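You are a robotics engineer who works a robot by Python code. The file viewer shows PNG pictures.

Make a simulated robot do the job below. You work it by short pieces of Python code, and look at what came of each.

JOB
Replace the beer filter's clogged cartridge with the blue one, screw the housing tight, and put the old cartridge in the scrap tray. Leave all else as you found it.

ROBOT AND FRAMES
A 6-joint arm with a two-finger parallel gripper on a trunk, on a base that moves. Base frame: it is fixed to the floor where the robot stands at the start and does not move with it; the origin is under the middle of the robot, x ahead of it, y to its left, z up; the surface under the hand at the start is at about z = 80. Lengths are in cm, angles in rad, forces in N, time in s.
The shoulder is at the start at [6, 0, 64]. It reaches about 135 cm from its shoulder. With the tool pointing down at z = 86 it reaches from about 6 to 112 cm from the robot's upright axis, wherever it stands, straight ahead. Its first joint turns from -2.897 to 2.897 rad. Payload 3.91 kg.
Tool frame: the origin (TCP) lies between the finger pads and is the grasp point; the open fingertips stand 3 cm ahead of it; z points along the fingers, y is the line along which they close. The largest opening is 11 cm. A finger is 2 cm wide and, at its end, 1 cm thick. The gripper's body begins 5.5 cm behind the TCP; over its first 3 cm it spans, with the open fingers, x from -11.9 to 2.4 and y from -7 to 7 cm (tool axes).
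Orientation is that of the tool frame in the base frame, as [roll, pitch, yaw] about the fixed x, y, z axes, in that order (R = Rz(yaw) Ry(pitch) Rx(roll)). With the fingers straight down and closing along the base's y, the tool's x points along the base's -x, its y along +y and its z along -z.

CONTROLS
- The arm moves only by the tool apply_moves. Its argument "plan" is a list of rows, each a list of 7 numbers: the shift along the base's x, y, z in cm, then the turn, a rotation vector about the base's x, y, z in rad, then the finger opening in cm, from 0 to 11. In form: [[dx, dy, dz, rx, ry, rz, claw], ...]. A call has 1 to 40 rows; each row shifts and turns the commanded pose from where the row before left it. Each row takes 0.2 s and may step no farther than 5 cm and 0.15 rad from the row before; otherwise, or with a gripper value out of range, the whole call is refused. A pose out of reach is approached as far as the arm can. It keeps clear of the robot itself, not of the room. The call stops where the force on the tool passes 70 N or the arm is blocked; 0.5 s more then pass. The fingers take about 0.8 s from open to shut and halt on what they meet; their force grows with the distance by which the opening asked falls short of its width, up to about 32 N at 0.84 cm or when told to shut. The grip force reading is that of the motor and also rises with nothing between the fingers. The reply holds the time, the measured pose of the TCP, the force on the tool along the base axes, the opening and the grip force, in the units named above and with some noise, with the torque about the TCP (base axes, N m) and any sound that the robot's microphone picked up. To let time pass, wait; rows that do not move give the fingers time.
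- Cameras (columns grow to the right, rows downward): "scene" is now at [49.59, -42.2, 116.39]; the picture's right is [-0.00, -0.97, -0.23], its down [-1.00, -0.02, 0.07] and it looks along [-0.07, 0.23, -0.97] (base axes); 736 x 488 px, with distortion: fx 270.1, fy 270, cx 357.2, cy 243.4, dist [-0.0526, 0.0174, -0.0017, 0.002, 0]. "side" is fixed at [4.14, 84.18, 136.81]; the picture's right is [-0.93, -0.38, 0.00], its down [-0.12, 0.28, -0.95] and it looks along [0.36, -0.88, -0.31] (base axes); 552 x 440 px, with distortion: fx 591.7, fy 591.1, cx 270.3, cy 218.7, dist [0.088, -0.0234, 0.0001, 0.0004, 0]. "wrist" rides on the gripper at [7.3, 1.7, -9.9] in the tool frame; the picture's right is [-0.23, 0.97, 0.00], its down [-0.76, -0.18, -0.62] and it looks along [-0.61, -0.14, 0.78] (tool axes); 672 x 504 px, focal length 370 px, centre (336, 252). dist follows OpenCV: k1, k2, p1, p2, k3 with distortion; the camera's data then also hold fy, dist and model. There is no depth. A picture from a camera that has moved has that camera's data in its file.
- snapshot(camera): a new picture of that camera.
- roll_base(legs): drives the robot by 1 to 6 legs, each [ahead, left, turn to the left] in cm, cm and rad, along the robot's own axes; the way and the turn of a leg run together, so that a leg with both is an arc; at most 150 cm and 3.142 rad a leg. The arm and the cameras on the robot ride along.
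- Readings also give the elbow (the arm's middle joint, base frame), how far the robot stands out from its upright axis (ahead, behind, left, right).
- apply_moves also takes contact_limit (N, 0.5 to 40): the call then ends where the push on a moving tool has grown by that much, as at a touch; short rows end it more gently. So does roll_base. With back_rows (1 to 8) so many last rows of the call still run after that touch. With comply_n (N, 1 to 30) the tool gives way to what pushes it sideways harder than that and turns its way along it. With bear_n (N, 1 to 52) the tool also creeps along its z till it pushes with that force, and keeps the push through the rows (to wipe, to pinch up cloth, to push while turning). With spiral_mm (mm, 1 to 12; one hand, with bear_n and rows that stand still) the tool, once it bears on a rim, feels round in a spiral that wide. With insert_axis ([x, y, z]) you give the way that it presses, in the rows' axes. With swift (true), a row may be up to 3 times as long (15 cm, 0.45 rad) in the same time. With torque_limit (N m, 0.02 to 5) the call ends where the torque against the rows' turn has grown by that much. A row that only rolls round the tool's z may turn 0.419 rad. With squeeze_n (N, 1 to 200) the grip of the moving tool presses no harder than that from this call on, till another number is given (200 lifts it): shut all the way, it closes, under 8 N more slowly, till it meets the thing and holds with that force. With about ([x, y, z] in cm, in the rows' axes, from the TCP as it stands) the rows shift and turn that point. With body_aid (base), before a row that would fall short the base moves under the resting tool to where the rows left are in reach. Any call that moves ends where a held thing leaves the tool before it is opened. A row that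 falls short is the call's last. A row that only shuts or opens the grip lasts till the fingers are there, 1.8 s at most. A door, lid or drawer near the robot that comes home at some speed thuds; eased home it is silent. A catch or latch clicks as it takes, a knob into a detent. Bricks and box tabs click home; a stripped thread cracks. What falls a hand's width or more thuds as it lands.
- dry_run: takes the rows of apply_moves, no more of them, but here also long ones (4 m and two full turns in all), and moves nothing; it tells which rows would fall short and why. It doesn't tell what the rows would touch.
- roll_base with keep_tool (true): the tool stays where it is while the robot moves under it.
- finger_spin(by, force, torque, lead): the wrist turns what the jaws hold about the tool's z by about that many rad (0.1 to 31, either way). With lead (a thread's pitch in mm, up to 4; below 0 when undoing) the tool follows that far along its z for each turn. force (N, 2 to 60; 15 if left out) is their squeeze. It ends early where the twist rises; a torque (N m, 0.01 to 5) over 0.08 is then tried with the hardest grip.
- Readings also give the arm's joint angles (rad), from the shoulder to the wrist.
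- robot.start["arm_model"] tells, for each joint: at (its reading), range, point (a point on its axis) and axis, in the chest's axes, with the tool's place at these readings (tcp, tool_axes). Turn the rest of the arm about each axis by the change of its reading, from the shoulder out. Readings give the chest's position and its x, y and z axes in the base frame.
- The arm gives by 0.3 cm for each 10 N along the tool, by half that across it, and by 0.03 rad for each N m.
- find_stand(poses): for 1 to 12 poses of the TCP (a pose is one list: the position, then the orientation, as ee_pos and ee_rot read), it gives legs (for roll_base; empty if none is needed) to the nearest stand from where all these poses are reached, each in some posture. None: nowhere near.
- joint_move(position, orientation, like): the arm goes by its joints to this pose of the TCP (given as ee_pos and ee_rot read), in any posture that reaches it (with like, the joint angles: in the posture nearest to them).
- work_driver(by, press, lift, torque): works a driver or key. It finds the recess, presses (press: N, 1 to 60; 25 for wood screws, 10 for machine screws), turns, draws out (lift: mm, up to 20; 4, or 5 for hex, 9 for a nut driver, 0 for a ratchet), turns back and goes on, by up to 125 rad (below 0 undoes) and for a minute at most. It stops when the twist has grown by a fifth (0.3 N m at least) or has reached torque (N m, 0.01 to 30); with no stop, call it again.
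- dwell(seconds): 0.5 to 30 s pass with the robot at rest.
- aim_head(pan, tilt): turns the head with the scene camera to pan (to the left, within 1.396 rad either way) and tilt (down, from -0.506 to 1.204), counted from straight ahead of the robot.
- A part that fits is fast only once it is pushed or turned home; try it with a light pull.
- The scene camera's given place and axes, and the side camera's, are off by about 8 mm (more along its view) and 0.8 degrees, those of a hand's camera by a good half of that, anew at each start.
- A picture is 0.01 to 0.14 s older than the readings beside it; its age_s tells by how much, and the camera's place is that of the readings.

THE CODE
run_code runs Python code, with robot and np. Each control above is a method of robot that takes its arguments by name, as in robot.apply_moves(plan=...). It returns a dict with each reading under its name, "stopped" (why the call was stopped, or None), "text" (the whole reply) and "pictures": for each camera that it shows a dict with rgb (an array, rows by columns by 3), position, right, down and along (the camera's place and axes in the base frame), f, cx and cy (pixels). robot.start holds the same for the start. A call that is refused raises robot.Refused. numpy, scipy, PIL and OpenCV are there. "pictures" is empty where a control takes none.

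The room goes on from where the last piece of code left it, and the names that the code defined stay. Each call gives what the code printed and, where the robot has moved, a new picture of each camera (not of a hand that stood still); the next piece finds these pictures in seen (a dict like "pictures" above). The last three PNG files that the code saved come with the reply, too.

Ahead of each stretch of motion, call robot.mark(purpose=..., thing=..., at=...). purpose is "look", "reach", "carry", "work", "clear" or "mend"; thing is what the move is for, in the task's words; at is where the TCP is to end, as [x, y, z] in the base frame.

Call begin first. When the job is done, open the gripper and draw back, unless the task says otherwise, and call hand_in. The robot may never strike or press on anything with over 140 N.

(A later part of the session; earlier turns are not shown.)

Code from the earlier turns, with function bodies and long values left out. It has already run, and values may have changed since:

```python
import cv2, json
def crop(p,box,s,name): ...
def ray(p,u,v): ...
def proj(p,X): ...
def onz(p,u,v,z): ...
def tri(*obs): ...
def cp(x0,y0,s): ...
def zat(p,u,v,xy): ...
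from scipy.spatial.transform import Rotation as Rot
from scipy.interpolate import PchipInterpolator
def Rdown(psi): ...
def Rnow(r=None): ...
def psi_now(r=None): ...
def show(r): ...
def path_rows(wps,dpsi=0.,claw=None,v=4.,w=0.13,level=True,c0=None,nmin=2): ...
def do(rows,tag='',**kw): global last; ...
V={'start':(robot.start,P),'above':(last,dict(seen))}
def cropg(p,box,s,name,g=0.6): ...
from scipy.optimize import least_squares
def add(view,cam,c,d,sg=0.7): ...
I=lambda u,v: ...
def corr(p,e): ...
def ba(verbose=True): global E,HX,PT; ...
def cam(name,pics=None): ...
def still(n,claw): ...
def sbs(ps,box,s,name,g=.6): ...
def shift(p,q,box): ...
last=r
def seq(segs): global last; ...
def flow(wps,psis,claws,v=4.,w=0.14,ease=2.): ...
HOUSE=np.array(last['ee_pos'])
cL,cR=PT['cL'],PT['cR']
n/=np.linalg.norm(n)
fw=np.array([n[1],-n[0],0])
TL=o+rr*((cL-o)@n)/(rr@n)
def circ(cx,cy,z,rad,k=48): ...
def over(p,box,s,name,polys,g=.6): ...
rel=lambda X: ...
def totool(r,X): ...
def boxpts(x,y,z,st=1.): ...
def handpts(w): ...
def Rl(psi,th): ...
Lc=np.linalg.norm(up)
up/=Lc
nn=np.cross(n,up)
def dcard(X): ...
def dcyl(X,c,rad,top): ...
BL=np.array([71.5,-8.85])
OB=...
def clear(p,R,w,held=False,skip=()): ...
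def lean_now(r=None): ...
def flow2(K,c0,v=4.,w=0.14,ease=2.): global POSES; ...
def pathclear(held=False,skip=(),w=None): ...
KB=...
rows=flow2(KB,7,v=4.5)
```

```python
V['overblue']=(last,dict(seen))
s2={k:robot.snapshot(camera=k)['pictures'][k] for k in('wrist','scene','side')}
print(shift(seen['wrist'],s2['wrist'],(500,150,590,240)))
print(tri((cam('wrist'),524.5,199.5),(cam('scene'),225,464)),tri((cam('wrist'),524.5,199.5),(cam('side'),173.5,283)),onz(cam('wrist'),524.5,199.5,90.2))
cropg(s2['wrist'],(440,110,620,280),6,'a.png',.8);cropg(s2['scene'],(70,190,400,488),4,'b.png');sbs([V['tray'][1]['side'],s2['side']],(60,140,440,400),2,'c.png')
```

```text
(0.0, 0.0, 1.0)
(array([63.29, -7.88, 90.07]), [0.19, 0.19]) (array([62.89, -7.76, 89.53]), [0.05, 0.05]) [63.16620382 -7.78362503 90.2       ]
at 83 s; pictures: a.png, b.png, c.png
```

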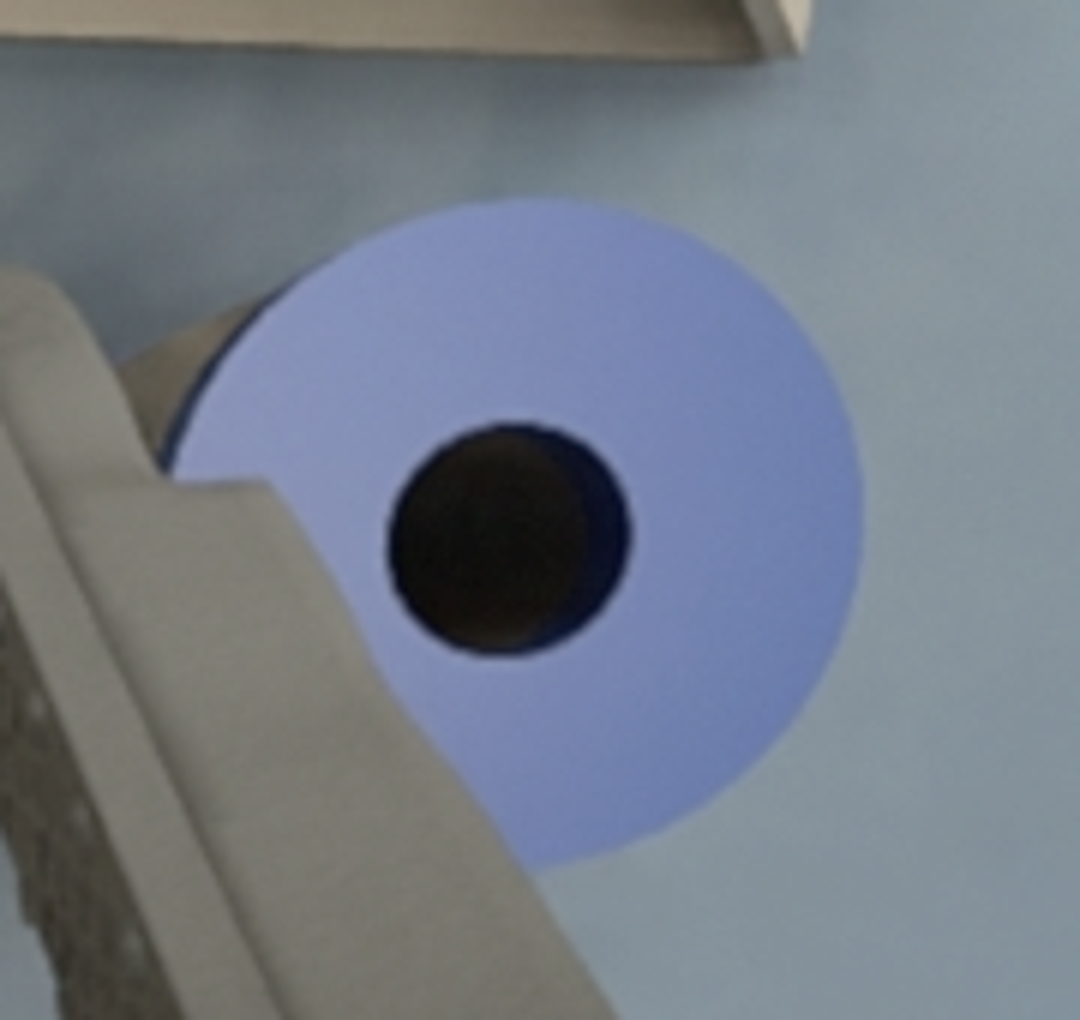

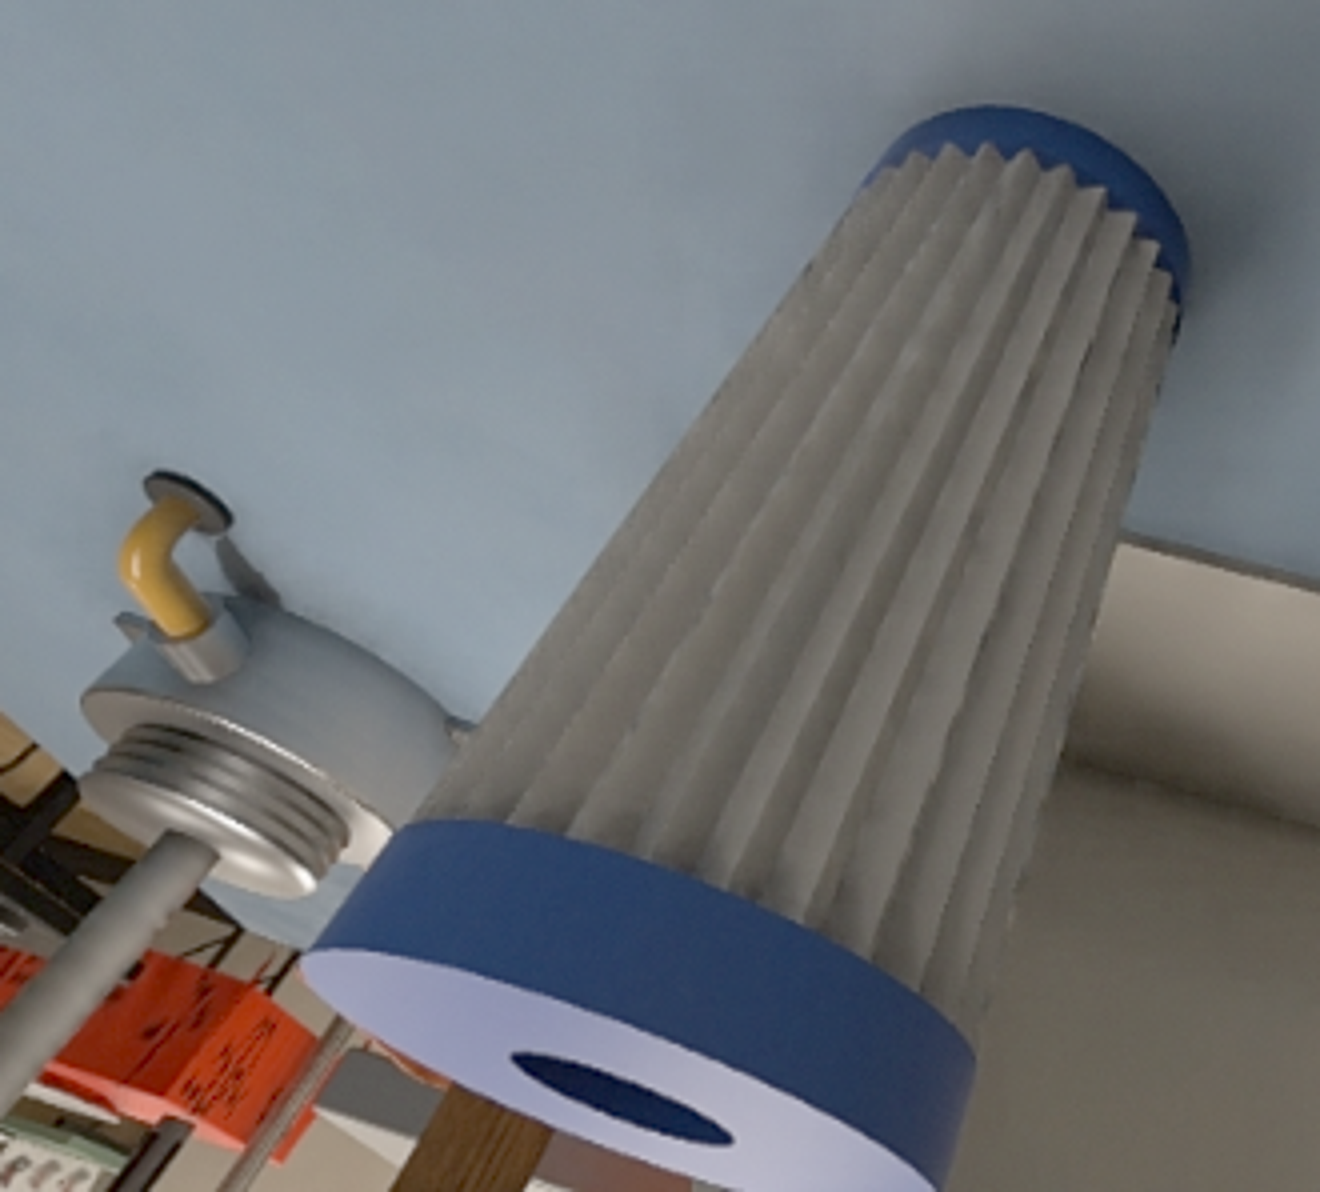

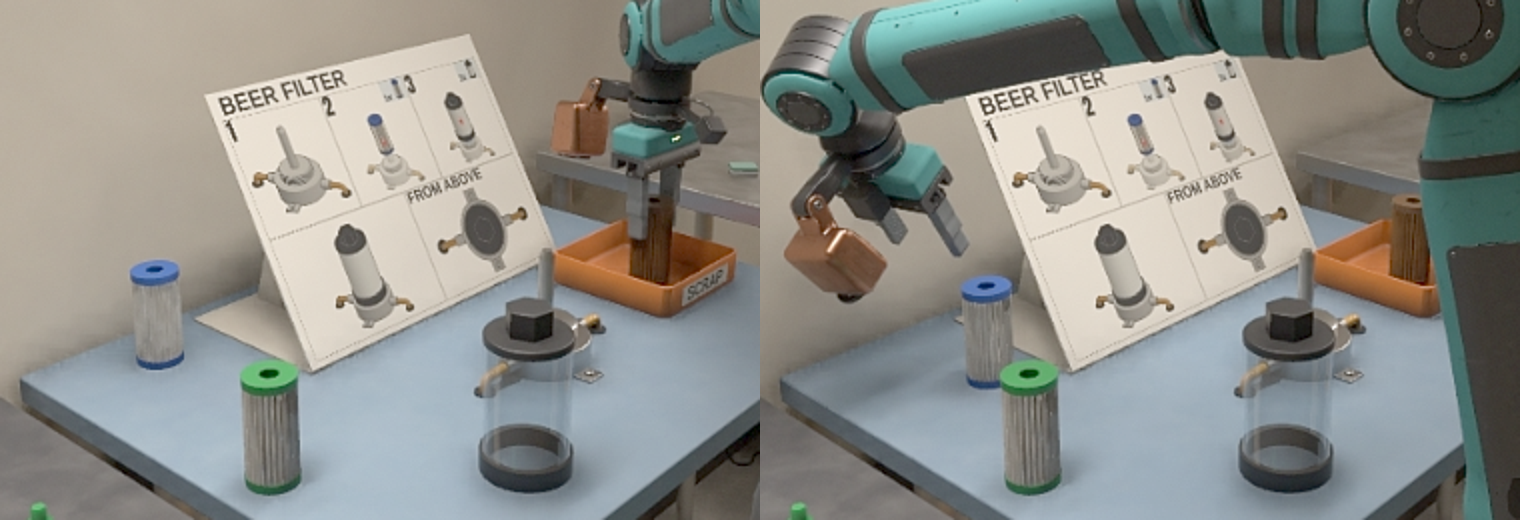

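```python
BL=np.array([63.25,-7.85]);print(rel(np.array([*BL,90])))
print('card corner seen now',onz(cam('wrist'),574,120,80.3),cL,'foot end',rel(onz(cam('wrist'),285,109,80.3)))
for ps in (55,65,75,85):
    for th in (20,26,32):
        cs=[clear(np.array([*BL,z]),Rl(np.radians(ps),np.radians(th)),6.6) for z in (88.4,91,94,97)]
        print(ps,th,{o:min(c[o] for c in cs) for o in('card','wall','table','green','blue')})
rows=flow2([(64.2,-7.8,95,80,32,6.6),(63.25,-7.85,93.2,78,32,6.6),(63.25,-7.85,88.4,78,32,6.6)],6.6,v=2.2);print(len(rows),pathclear())
```

```text
[ 6.2   5.84 90.  ]
card corner seen now [ 55.54015654 -11.23500219  80.3       ] [ 55.44894442 -11.26712315  80.30310007] foot end [1.943e+01 2.000e-02 8.030e+01]
55 20 {'card': (2.9, 'fing'), 'wall': (6.9, 'arm'), 'table': (5.2, 'fing'), 'green': (9.5, 'head'), 'blue': (0.9, 'fing')}
55 26 {'card': (2.6, 'fing'), 'wall': (6.4, 'arm'), 'table': (4.5, 'head'), 'green': (9.5, 'head'), 'blue': (0.9, 'fing')}
55 32 {'card': (2.3, 'fing'), 'wall': (5.9, 'arm'), 'table': (3.2, 'head'), 'green': (9.5, 'head'), 'blue': (0.9, 'fing')}
65 20 {'card': (3.6, 'fing'), 'wall': (8.1, 'arm'), 'table': (5.2, 'fing'), 'green': (8.1, 'head'), 'blue': (0.9, 'fing')}
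65 26 {'card': (3.3, 'fing'), 'wall': (8.0, 'arm'), 'table': (4.5, 'head'), 'green': (8.1, 'head'), 'blue': (0.9, 'fing')}
65 32 {'card': (3.1, 'fing'), 'wall': (7.8, 'arm'), 'table': (3.2, 'head'), 'green': (8.1, 'head'), 'blue': (0.9, 'fing')}
75 20 {'card': (3.6, 'fing'), 'wall': (9.4, 'arm'), 'table': (5.2, 'fing'), 'green': (6.5, 'head'), 'blue': (0.9, 'fing')}
75 26 {'card': (3.4, 'fing'), 'wall': (9.5, 'arm'), 'table': (4.5, 'head'), 'green': (6.5, 'head'), 'blue': (0.9, 'fing')}
75 32 {'card': (3.2, 'fing'), 'wall': (9.7, 'arm'), 'table': (3.2, 'head'), 'green': (6.5, 'head'), 'blue': (0.9, 'fing')}
85 20 {'card': (2.9, 'fing'), 'wall': (9.7, 'body'), 'table': (5.2, 'fing'), 'green': (4.5, 'head'), 'blue': (0.9, 'fing')}
85 26 {'card': (2.7, 'fing'), 'wall': (9.8, 'body'), 'table': (4.5, 'head'), 'green': (4.5, 'head'), 'blue': (0.9, 'fing')}
85 32 {'card': (2.5, 'fing'), 'wall': (10.0, 'body'), 'table': (3.2, 'head'), 'green': (4.5, 'head'), 'blue': (0.9, 'fing')}
9 {'card': (3.0, 'fing', 8), 'wall': (2.6, 'body', 0), 'table': (3.2, 'head', 9), 'green': (6.0, 'head', 6), 'house': (13.6, 'arm', 9), 'post': (26.2, 'fing', 6), 'old': (45.3, 'fing', 6), 'blue': (0.9, 'fing', 6)}
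at 83 s; pictures: none, as the robot has not moved
```

```python
rows=flow2([(65.2,-7.8,95.2,76,16,6.6),(63.25,-7.85,94.3,70,0,6.6)],6.6,v=2.5);pc=pathclear();print(len(rows),pc)
print([clear(np.array([*BL,z]),Rl(np.radians(70),0),6.6)['card'] for z in (89.1,92,95,98,101)])
if pc['card'][0]>0.9: print('ok')
```

```text
7 {'card': (3.4, 'body', 7), 'wall': (2.6, 'body', 0), 'table': (9.8, 'head', 0), 'green': (9.1, 'head', 4), 'house': (17.2, 'arm', 7), 'post': (23.7, 'wcam', 7), 'old': (40.4, 'wcam', 7), 'blue': (1.5, 'fing', 7)}
[(3.2, 'flange'), (3.4, 'body'), (3.4, 'body'), (3.8, 'body'), (4.6, 'body')]
ok
at 83 s; pictures: none, as the robot has not moved
```

```python
robot.mark(purpose='reach',thing='blue cartridge',at=[63.25,-7.85,89.2])
r=do(rows,'over blue 2')
```

```text
{'stopped': None, 'clock': 85.7, 'ee_pos': [63.36, -7.89, 94.38], 'ee_rot': [-3.139, -0.001, -1.929], 'ft_force': [0.3, -0.6, -0.3], 'moment': [-0.01, 0.0, 0.01], 'width': 6.64, 'grasp_force': 0.1, 'joint angles': [0.136, -0.024, 0.0, 1.831, -0.002, 1.328, -1.349]} psi 69.5
["joints allow a turn about the tool's z of: [4.363, -1.571]"]
at 86 s; pictures: scene, wrist, side
```

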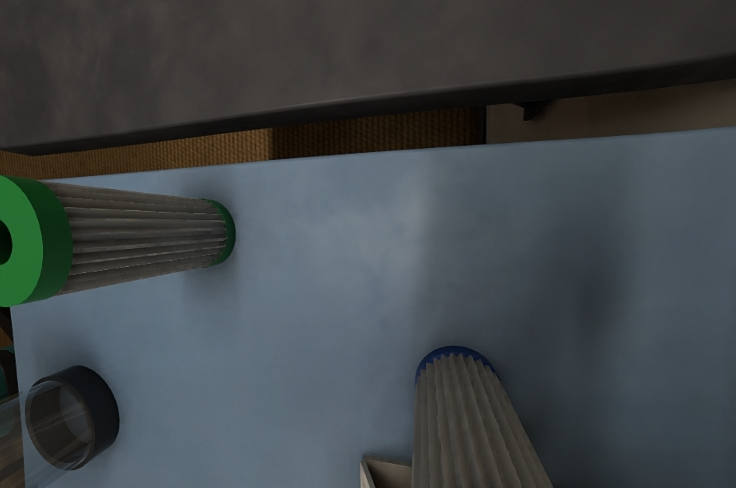

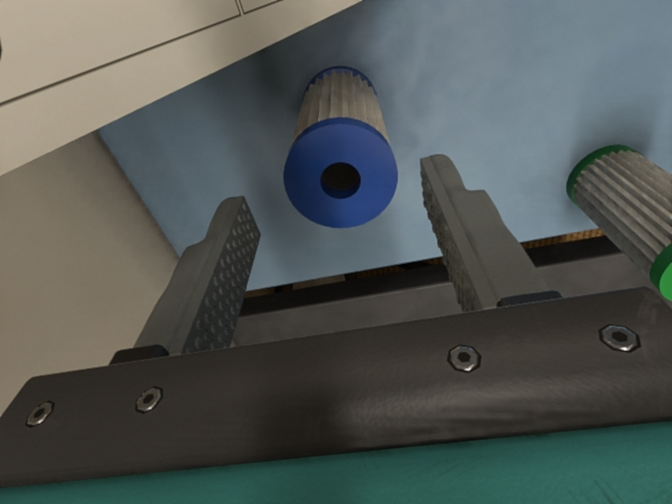

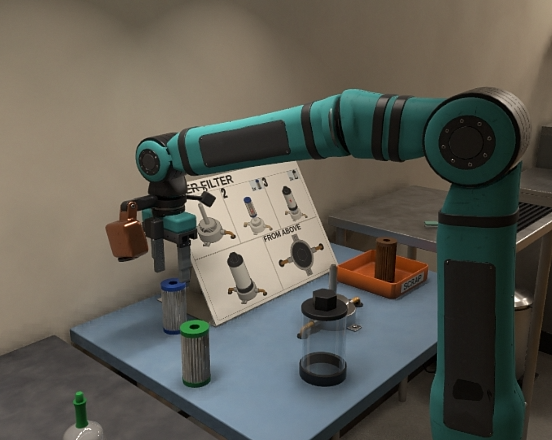

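```python
V['overblue2']=(last,dict(seen))
Bt=onz(cam('wrist'),340.5,180,90.15);print(Bt)
g=V['oldgrip'];print('old top in tool',totool(g[0],onz(cam('wrist',g[1]),334,261,94.7)))
assert np.linalg.norm(Bt[:2]-BL)<.5
r=do(flow2([(Bt[0],Bt[1],89.2,69.5,0,6.6)],6.6,v=2.2),'at blue')
r=do(still(1,0),'grip blue',squeeze_n=25)
```

```text
[63.07631013 -7.84094541 90.15      ]
old top in tool [-0.03292046 -0.04443463 -0.95989801]
{'stopped': None, 'clock': 86.9, 'ee_pos': [63.0, -7.86, 89.17], 'ee_rot': [-3.139, -0.001, -1.929], 'ft_force': [-0.7, -0.7, 0.3], 'moment': [0.0, -0.02, 0.0], 'width': 6.64, 'grasp_force': 0.1, 'joint angles': [0.136, -0.012, 0.0, 1.915, -0.003, 1.234, -1.347]} psi 69.5
["joints allow a turn about the tool's z of: [4.363, -1.571]"]
{'stopped': None, 'clock': 87.6, 'ee_pos': [63.0, -7.85, 89.15], 'ee_rot': [-3.141, -0.001, -1.929], 'ft_force': [0.8, 0.0, 0.3], 'moment': [-0.01, -0.06, -0.01], 'width': 4.73, 'grasp_force': 17.1, 'joint angles': [0.136, -0.012, 0.0, 1.915, -0.003, 1.236, -1.347]} psi 69.5
['mean force: [0.59, -0.03, 0.21]', "joints allow a turn about the tool's z of: [4.363, -1.571]"]
at 88 s; pictures: scene, wrist, side
```

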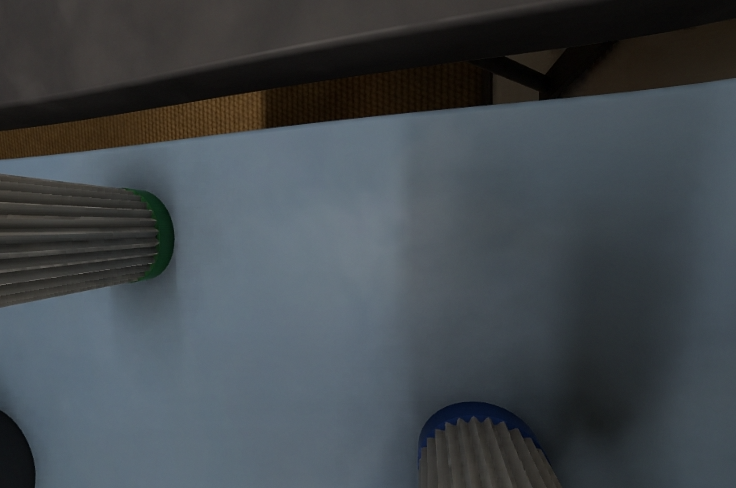

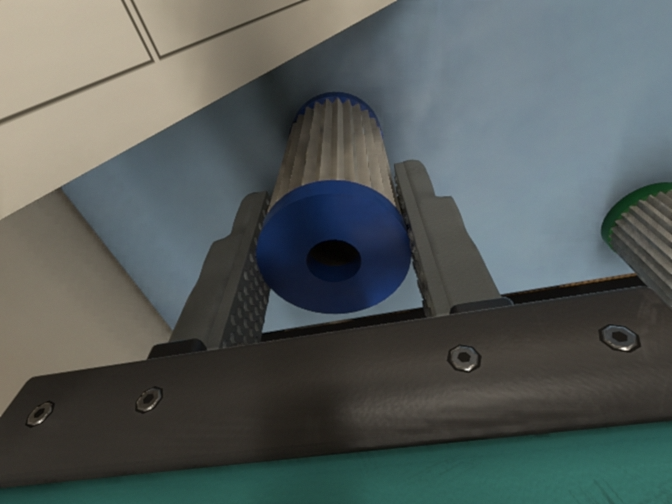

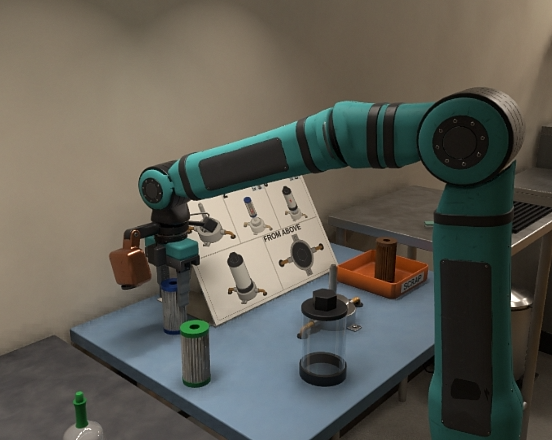

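```python
V['bluegrip']=(last,dict(seen));print(last['head pan, tilt'])
a=np.linspace(0,6.28,20);CART=np.vstack([np.c_[2.4*np.cos(a),2.4*np.sin(a),np.full(20,z)] for z in np.linspace(-1,9.2,11)]+[[[0,0,9.2]]])
robot.mark(purpose='carry',thing='blue cartridge',at=[35.12,-23.5,93.75])
rows=flow2([(62.7,-7.6,92.5,69,0,0),(55,-7.5,99,64,0,0),(42,-18,104.3,52,0,0),(35.6,-23.1,104.3,46,0,0),(35.12,-23.5,102.6,45,0,0)],0,v=3.5)
pc=pathclear(held=CART,skip=('blue',),w=4.8);print(len(rows),pc)
assert pc['card'][0]>2.5 and pc['green'][0]>3
r=do(rows,'blue over post')
```

```text
[0.23, 0.072]
14 {'card': (2.9, 'held', 3), 'wall': (9.0, 'arm', 0), 'table': (-0.1, 'held', 0), 'green': (7.3, 'head', 0), 'house': (10.7, 'head', 14), 'post': (1.1, 'held', 14), 'old': (20.0, 'held', 14)}
{'stopped': None, 'clock': 90.9, 'ee_pos': [35.11, -23.5, 102.49], 'ee_rot': [3.138, 0.005, -2.356], 'ft_force': [0.5, 0.4, -1.6], 'moment': [0.04, 0.0, 0.03], 'width': 4.74, 'grasp_force': 25.1, 'joint angles': [0.681, -0.377, 0.0, 1.99, 0.005, 1.531, -1.468]} psi 45.0
["joints allow a turn about the tool's z of: [4.363, -1.396]"]
at 91 s; pictures: scene, wrist, side
```

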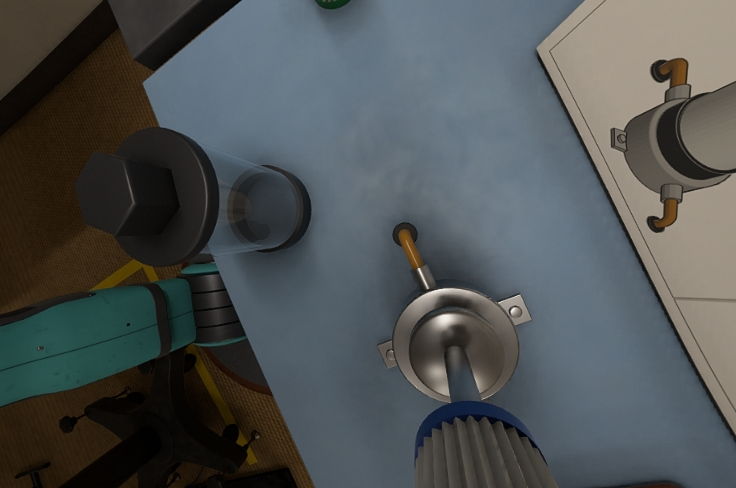

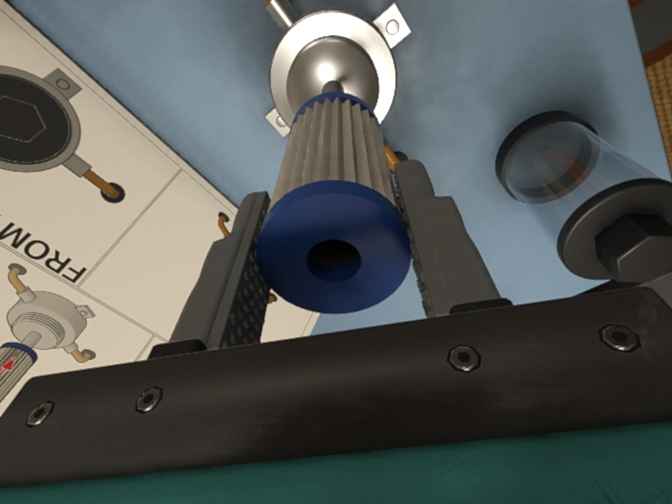

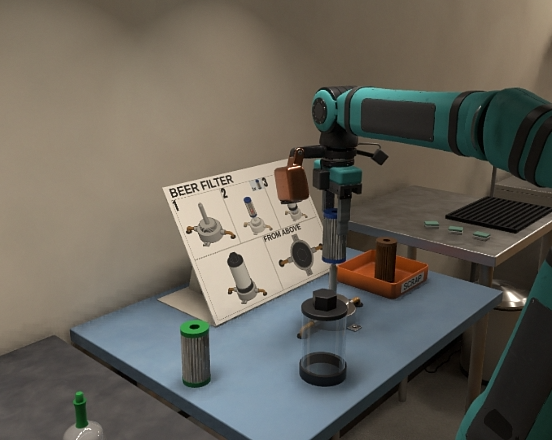

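```python
V['bluepost']=(last,dict(seen))
AX=np.array([35.12,-23.5])
def model(r):
    hb=[Rnow(r).apply(circ(0,0,z,2.4))+r['ee_pos'] for z in(9.15,-.95)]
    return hb+[circ(*AX,84.6,.72),circ(*AX,91.7,.72),circ(*AX,83,4.75),circ(*AX,84.6,3.25)]
over(cam('scene'),(370,260,580,488),5,'a.png',model(last));over(cam('wrist'),(245,0,425,200),5,'b.png',model(last))
sbs([V['oldup'][1]['side'],seen['side']],(310,200,360,300),10,'c.png')
for k in('oldup','tray','bluegrip','bluepost'):
    r_,p_=V[k];print(k,totool(r_,p_['scene']['position']).round(2),Rnow(r_).inv().apply(p_['scene']['along']).round(3))
```

```text
oldup [-10.21   2.32  -3.07] [0.074 0.228 0.971]
tray [-10.3    2.4   -3.09] [0.071 0.227 0.971]
bluegrip [-10.27   2.35  -3.06] [0.074 0.227 0.971]
bluepost [-10.33   2.38  -3.15] [0.073 0.228 0.971]
at 91 s; pictures: a.png, b.png, c.png
```

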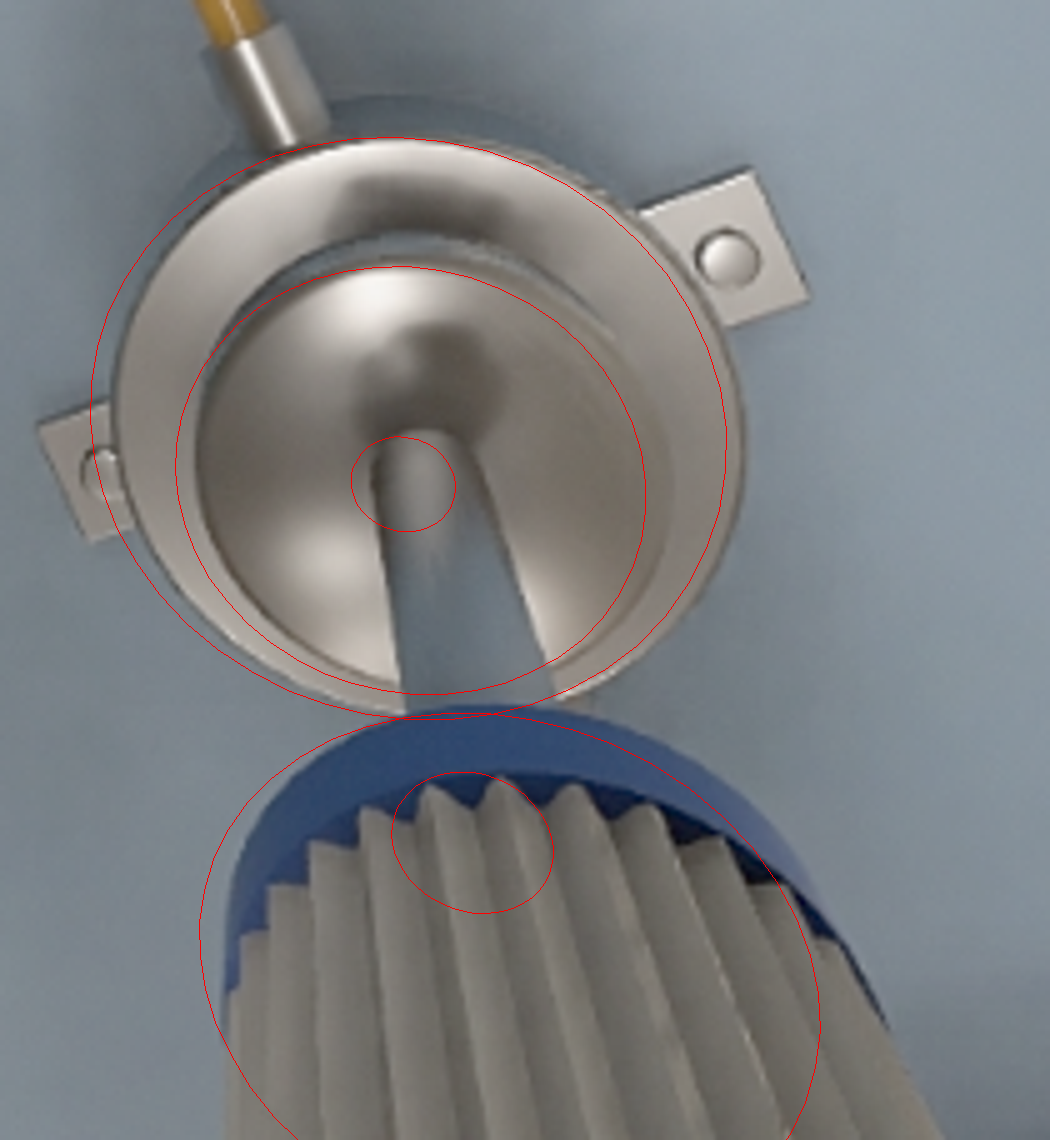

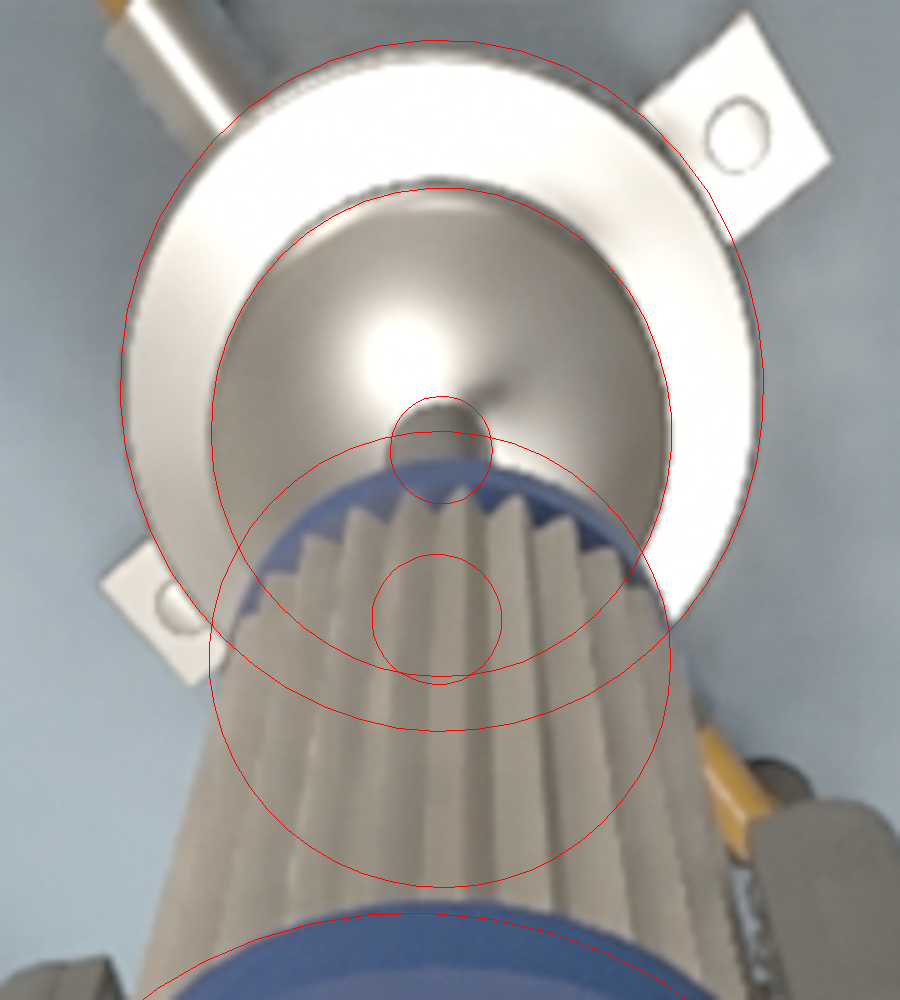

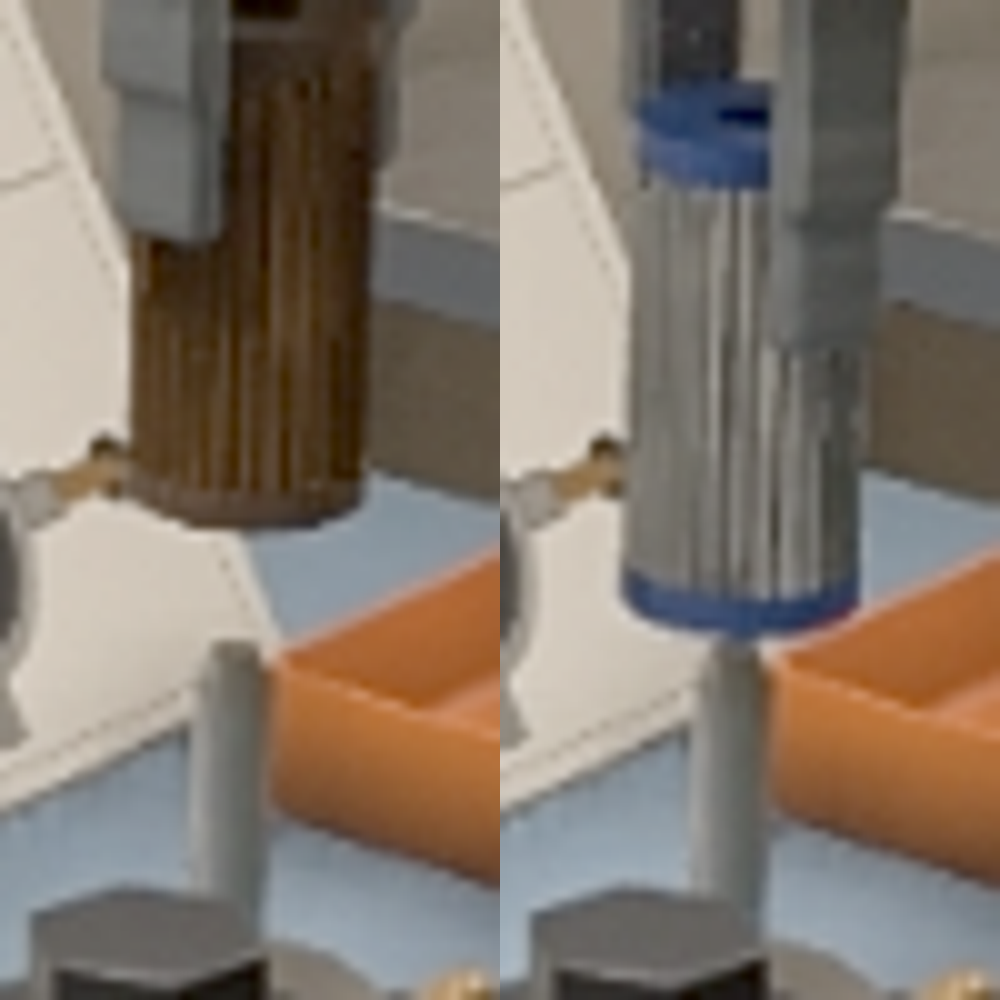

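```python
r=do([[0,0,-.5,0,0,0,0]]*16+[[0,0,-.25,0,0,0,0]]*6,'insert blue',contact_limit=10)
```

```text
{'stopped': "stopped in row 22: the force on the tool changed by as much as was asked; the commanded pose now lies on the row's line, as far along as the tool got", 'clock': 95.8, 'ee_pos': [35.2, -23.46, 93.81], 'ee_rot': [-3.139, 0.002, -2.354], 'ft_force': [4.0, -0.5, 0.7], 'moment': [-0.03, -0.03, 0.02], 'width': 4.74, 'grasp_force': 25.7, 'joint angles': [0.682, -0.372, 0.0, 2.147, 0.003, 1.363, -1.47]} psi 45.1
["joints allow a turn about the tool's z of: [4.363, -1.396]", "stopped in row 22: the force on the tool changed by as much as was asked; the commanded pose now lies on the row's line, as far along as the tool got"]
at 96 s; pictures: scene, wrist, side
```

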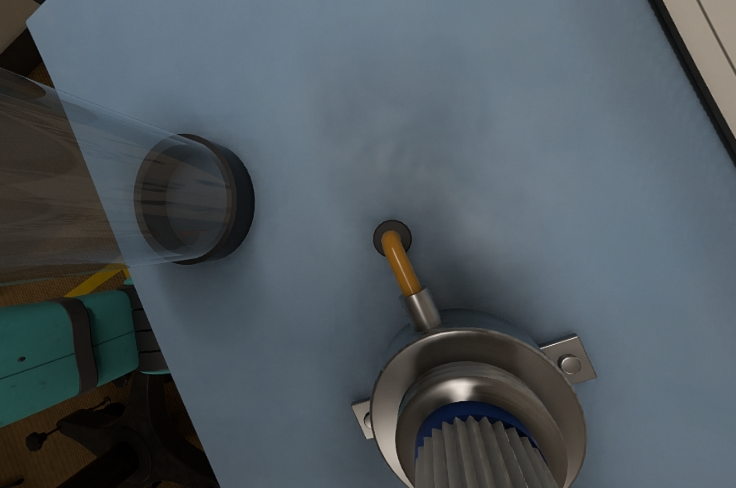

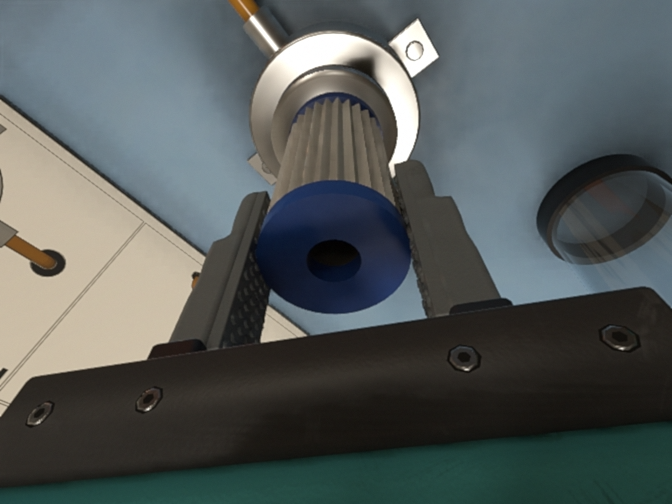

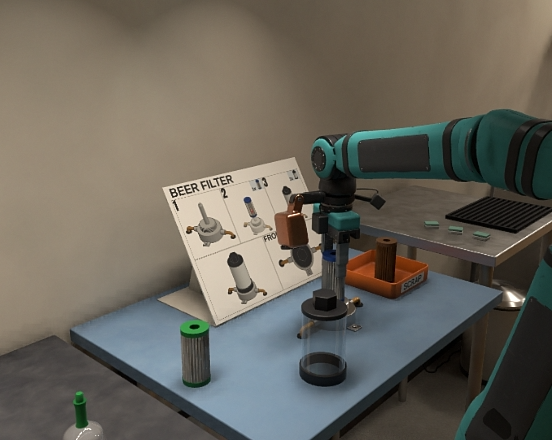

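```python
V['seated']=(last,dict(seen))
robot.mark(purpose='clear',thing='blue cartridge',at=[35.15,-23.5,99])
r=do(still(1,7),'open blue')
robot.mark(purpose='reach',thing="filter housing's knob",at=[30.9,-3.89,96.25])
rows=flow2([(35.17,-23.48,98.6,46,0,7),(34,-18.5,101.3,50,0,7),(31.3,-5.8,101.3,59,0,6.2),(30.9,-3.89,99.6,60,0,6.2)],7,v=3.5)
r=do(rows,'over housing')
```

```text
{'stopped': None, 'clock': 96.5, 'ee_pos': [35.16, -23.41, 93.8], 'ee_rot': [-3.141, 0.002, -2.354], 'ft_force': [0.0, 0.1, 0.5], 'moment': [0.0, 0.0, 0.01], 'width': 7.03, 'grasp_force': 0.0, 'joint angles': [0.681, -0.372, 0.0, 2.147, 0.003, 1.365, -1.47]} psi 45.1
['mean force: [1.18, -0.14, 0.26]', "joints allow a turn about the tool's z of: [4.363, -1.396]"]
{'stopped': None, 'clock': 99.8, 'ee_pos': [30.9, -3.88, 99.35], 'ee_rot': [-3.137, 0.003, -2.092], 'ft_force': [-0.1, 0.4, 0.1], 'moment': [0.01, 0.0, 0.03], 'width': 6.22, 'grasp_force': 0.1, 'joint angles': [0.157, -0.6, 0.0, 2.173, 0.0, 1.564, -1.206]} psi 60.1
["joints allow a turn about the tool's z of: [4.189, -1.745]"]
at 100 s; pictures: scene, wrist, side
```

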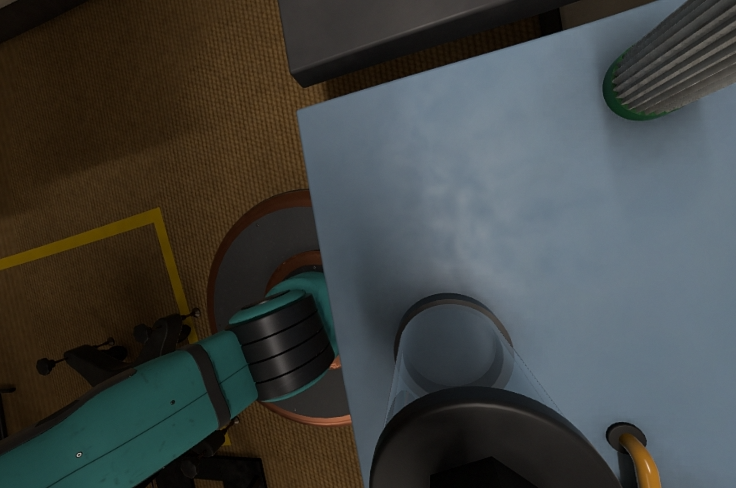

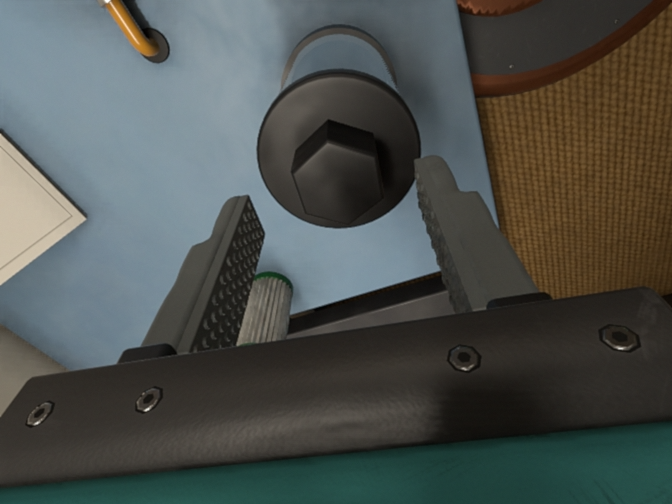

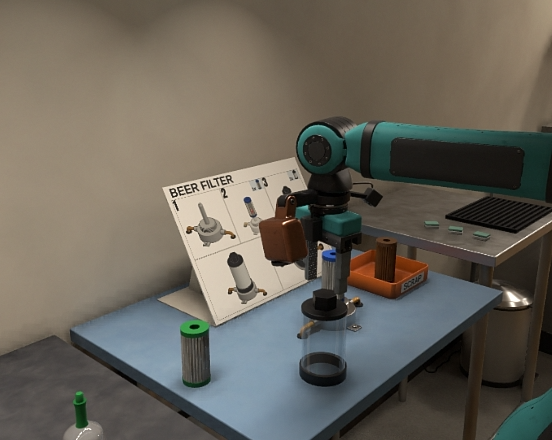

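```python
V['overhouse']=(last,dict(seen))
def fitcirc(p,c,z,rad,angs,span=.35):
    g=cv2.GaussianBlur(cv2.cvtColor(p['rgb'],cv2.COLOR_RGB2GRAY).astype(np.float32),(0,0),.6);pts=[]
    from scipy.ndimage import map_coordinates
    for a in angs:
        rr=np.linspace(rad-span,rad+span,71);X=np.c_[c[0]+rr*np.cos(a),c[1]+rr*np.sin(a),np.full(71,z)];q=proj(p,X)
        d=np.gradient(map_coordinates(g,[q[:,1],q[:,0]],order=3));i=np.argmax(d)
        if d[i]>2: pts.append(X[i,:2])
    pts=np.array(pts);s=least_squares(lambda x:np.hypot(*(pts-x[:2]).T)-x[2],[*c[:2],rad],loss='cauchy',f_scale=.02);return s.x.round(3),len(pts)
an=np.radians(np.arange(-105,106,5))
f1=fitcirc(cam('wrist'),HOUSE,92.8,3.72,an+psi_now());print(f1)
f0=fitcirc(cam('wrist',V['above'][1]),AX,95.76,3.72,an+psi_now(V['above'][0]));print('on filter at first',f0)
print('blue top vs old top in side view',shift(V['old'][1]['side'],seen['side'],(322,248,338,262)))
assert np.linalg.norm(f1[0][:2]-HOUSE[:2])<.4
t=(f1[0][:2]+HOUSE[:2])/2
r=do(flow2([(*t,96.25,60,0,5.8)],6.2,v=1.8),'at knob 2')
r=do(still(1,0),'grip knob 2',squeeze_n=200)
```

```text
(array([30.894, -3.603,  3.822]), 42)
on filter at first (array([ 35.094, -23.514,   3.837]), 43)
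blue top vs old top in side view (0.0, 0.1, 0.822)
{'stopped': None, 'clock': 100.8, 'ee_pos': [30.77, -3.76, 96.32], 'ee_rot': [-3.137, 0.003, -2.092], 'ft_force': [0.1, 0.2, 0.3], 'moment': [0.03, 0.01, 0.0], 'width': 5.96, 'grasp_force': 0.2, 'joint angles': [0.152, -0.606, 0.0, 2.232, 0.0, 1.51, -1.199]} psi 60.1
["joints allow a turn about the tool's z of: [4.189, -1.745]"]
{'stopped': None, 'clock': 101.7, 'ee_pos': [30.78, -3.78, 96.32], 'ee_rot': [-3.137, 0.003, -2.092], 'ft_force': [-0.9, -0.5, 2.0], 'moment': [0.02, 0.0, 0.02], 'width': 4.06, 'grasp_force': 32.0, 'joint angles': [0.152, -0.604, 0.0, 2.232, 0.0, 1.51, -1.201]} psi 60.1
['mean force: [-0.45, -0.2, 0.97]', "joints allow a turn about the tool's z of: [4.189, -1.745]"]
at 102 s; pictures: scene, wrist, side
```

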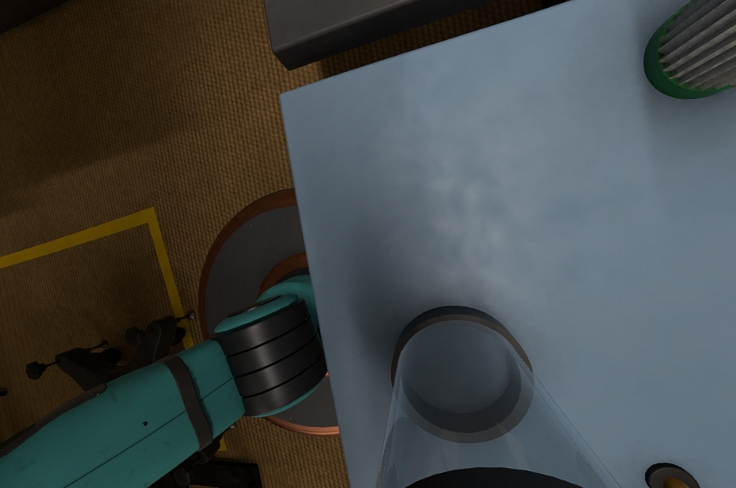

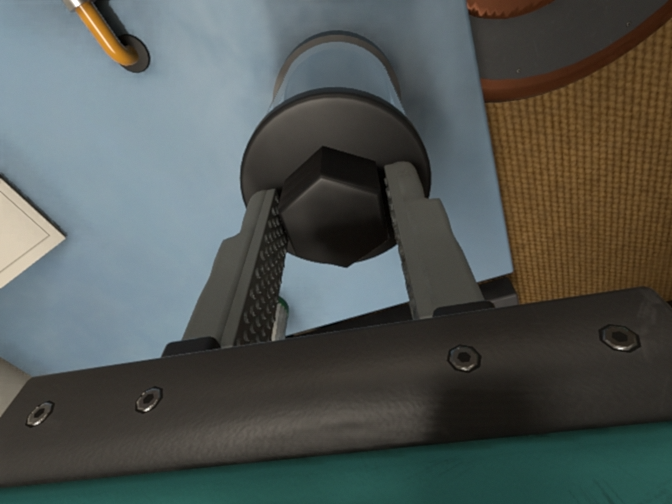

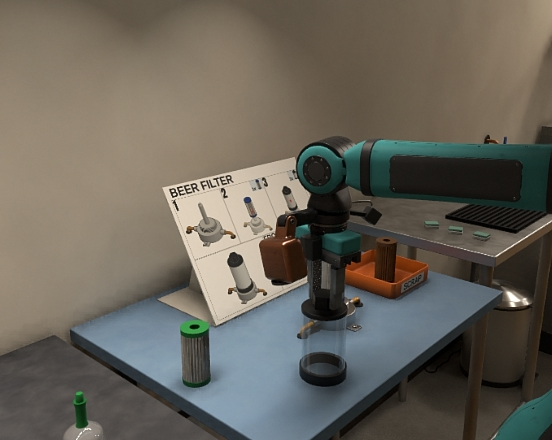

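```python
V['housegrip']=(last,dict(seen))
robot.mark(purpose='carry',thing='filter housing',at=[35.14,-23.52,100.5])
rows=flow2([(30.8,-3.9,103,66,0,0),(32,-9,112,90,0,0),(34.6,-21,114.3,114,0,0),(35.14,-23.52,112.3,120,0,0)],0,v=3.2)
HS=np.vstack([np.c_[3.9*np.cos(a),3.9*np.sin(a),np.full(20,z)] for z in np.linspace(3.5,16.35,8)])
print(len(rows),min(dcyl(R.apply(HS)+p,AX,2.4,94.7).min() for p,R,c in POSES),robot.dry_run(plan=rows)['text'])
r=do(rows,'housing over filter')
```

```text
13 1.9310165421412884 every row is in reach
{'stopped': None, 'clock': 105.5, 'ee_pos': [35.34, -23.55, 112.4], 'ee_rot': [-3.135, -0.005, -1.051], 'ft_force': [0.5, 0.8, -1.4], 'moment': [-0.01, -0.02, 0.01], 'width': 4.06, 'grasp_force': 32.2, 'joint angles': [0.679, -0.358, 0.0, 1.796, 0.003, 1.695, -2.77]} psi 119.8
["joints allow a turn about the tool's z of: [5.76, -0.175]"]
at 106 s; pictures: scene, wrist, side
```

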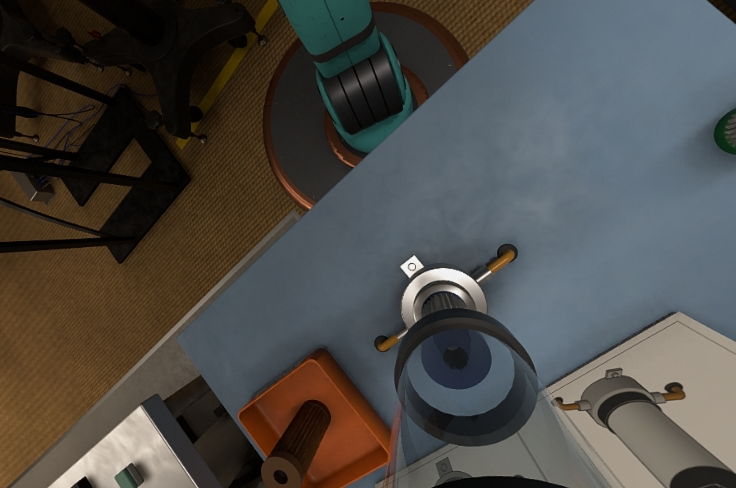

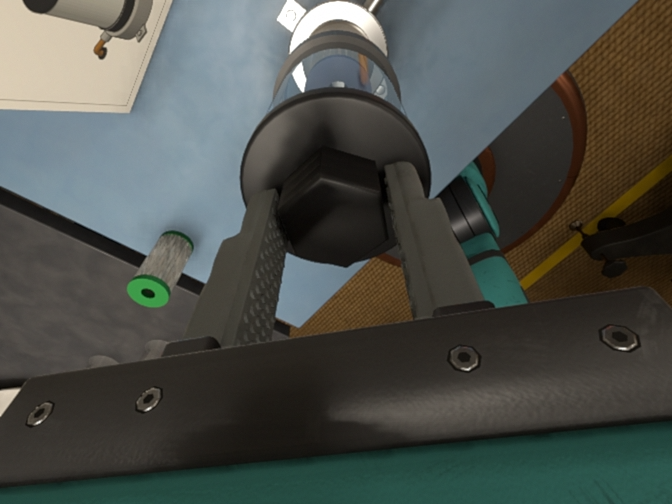

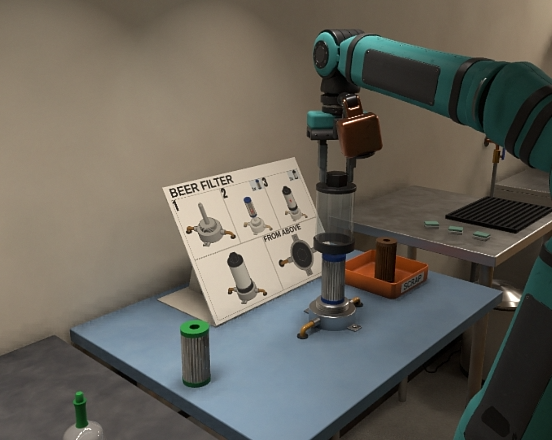

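```python
print('ring bottom at',Rnow().apply([0,0,16.35])+last['ee_pos'])
rows=flow2([(35.18,-23.52,110.5,119.8,0,0),(35.18,-23.52,101.7,119.8,0,0)],0,v=1.6)
for q in rows: q[3:6]=[.6*x for x in q[3:6]]
r=do(rows,'housing low')
print('ring bottom at',Rnow().apply([0,0,16.35])+last['ee_pos'])
s2={k:robot.snapshot(camera=k)['pictures'][k] for k in('wrist','scene','side')}
sbs([V['off'][1]['side'],s2['side']],(300,220,370,340),8,'a.png');sbs([V['off'][1]['wrist'],s2['wrist']],(250,0,430,130),4,'b.png');sbs([V['off'][1]['scene'],s2['scene']],(360,260,560,460),4,'c.png')
```

```text
ring bottom at [ 35.47415681 -23.56741144  96.05055968]
{'stopped': None, 'clock': 107.9, 'ee_pos': [35.0, -23.41, 101.82], 'ee_rot': [3.138, -0.005, -1.05], 'ft_force': [0.5, -0.6, -1.4], 'moment': [0.0, 0.01, 0.0], 'width': 4.06, 'grasp_force': 32.1, 'joint angles': [0.677, -0.382, 0.0, 2.007, -0.005, 1.513, -2.768]} psi 119.8
["joints allow a turn about the tool's z of: [5.76, -0.175]"]
ring bottom at [ 34.98972377 -23.5101383   85.47030989]
at 108 s; pictures: scene, wrist, side, a.png, b.png, c.png
```

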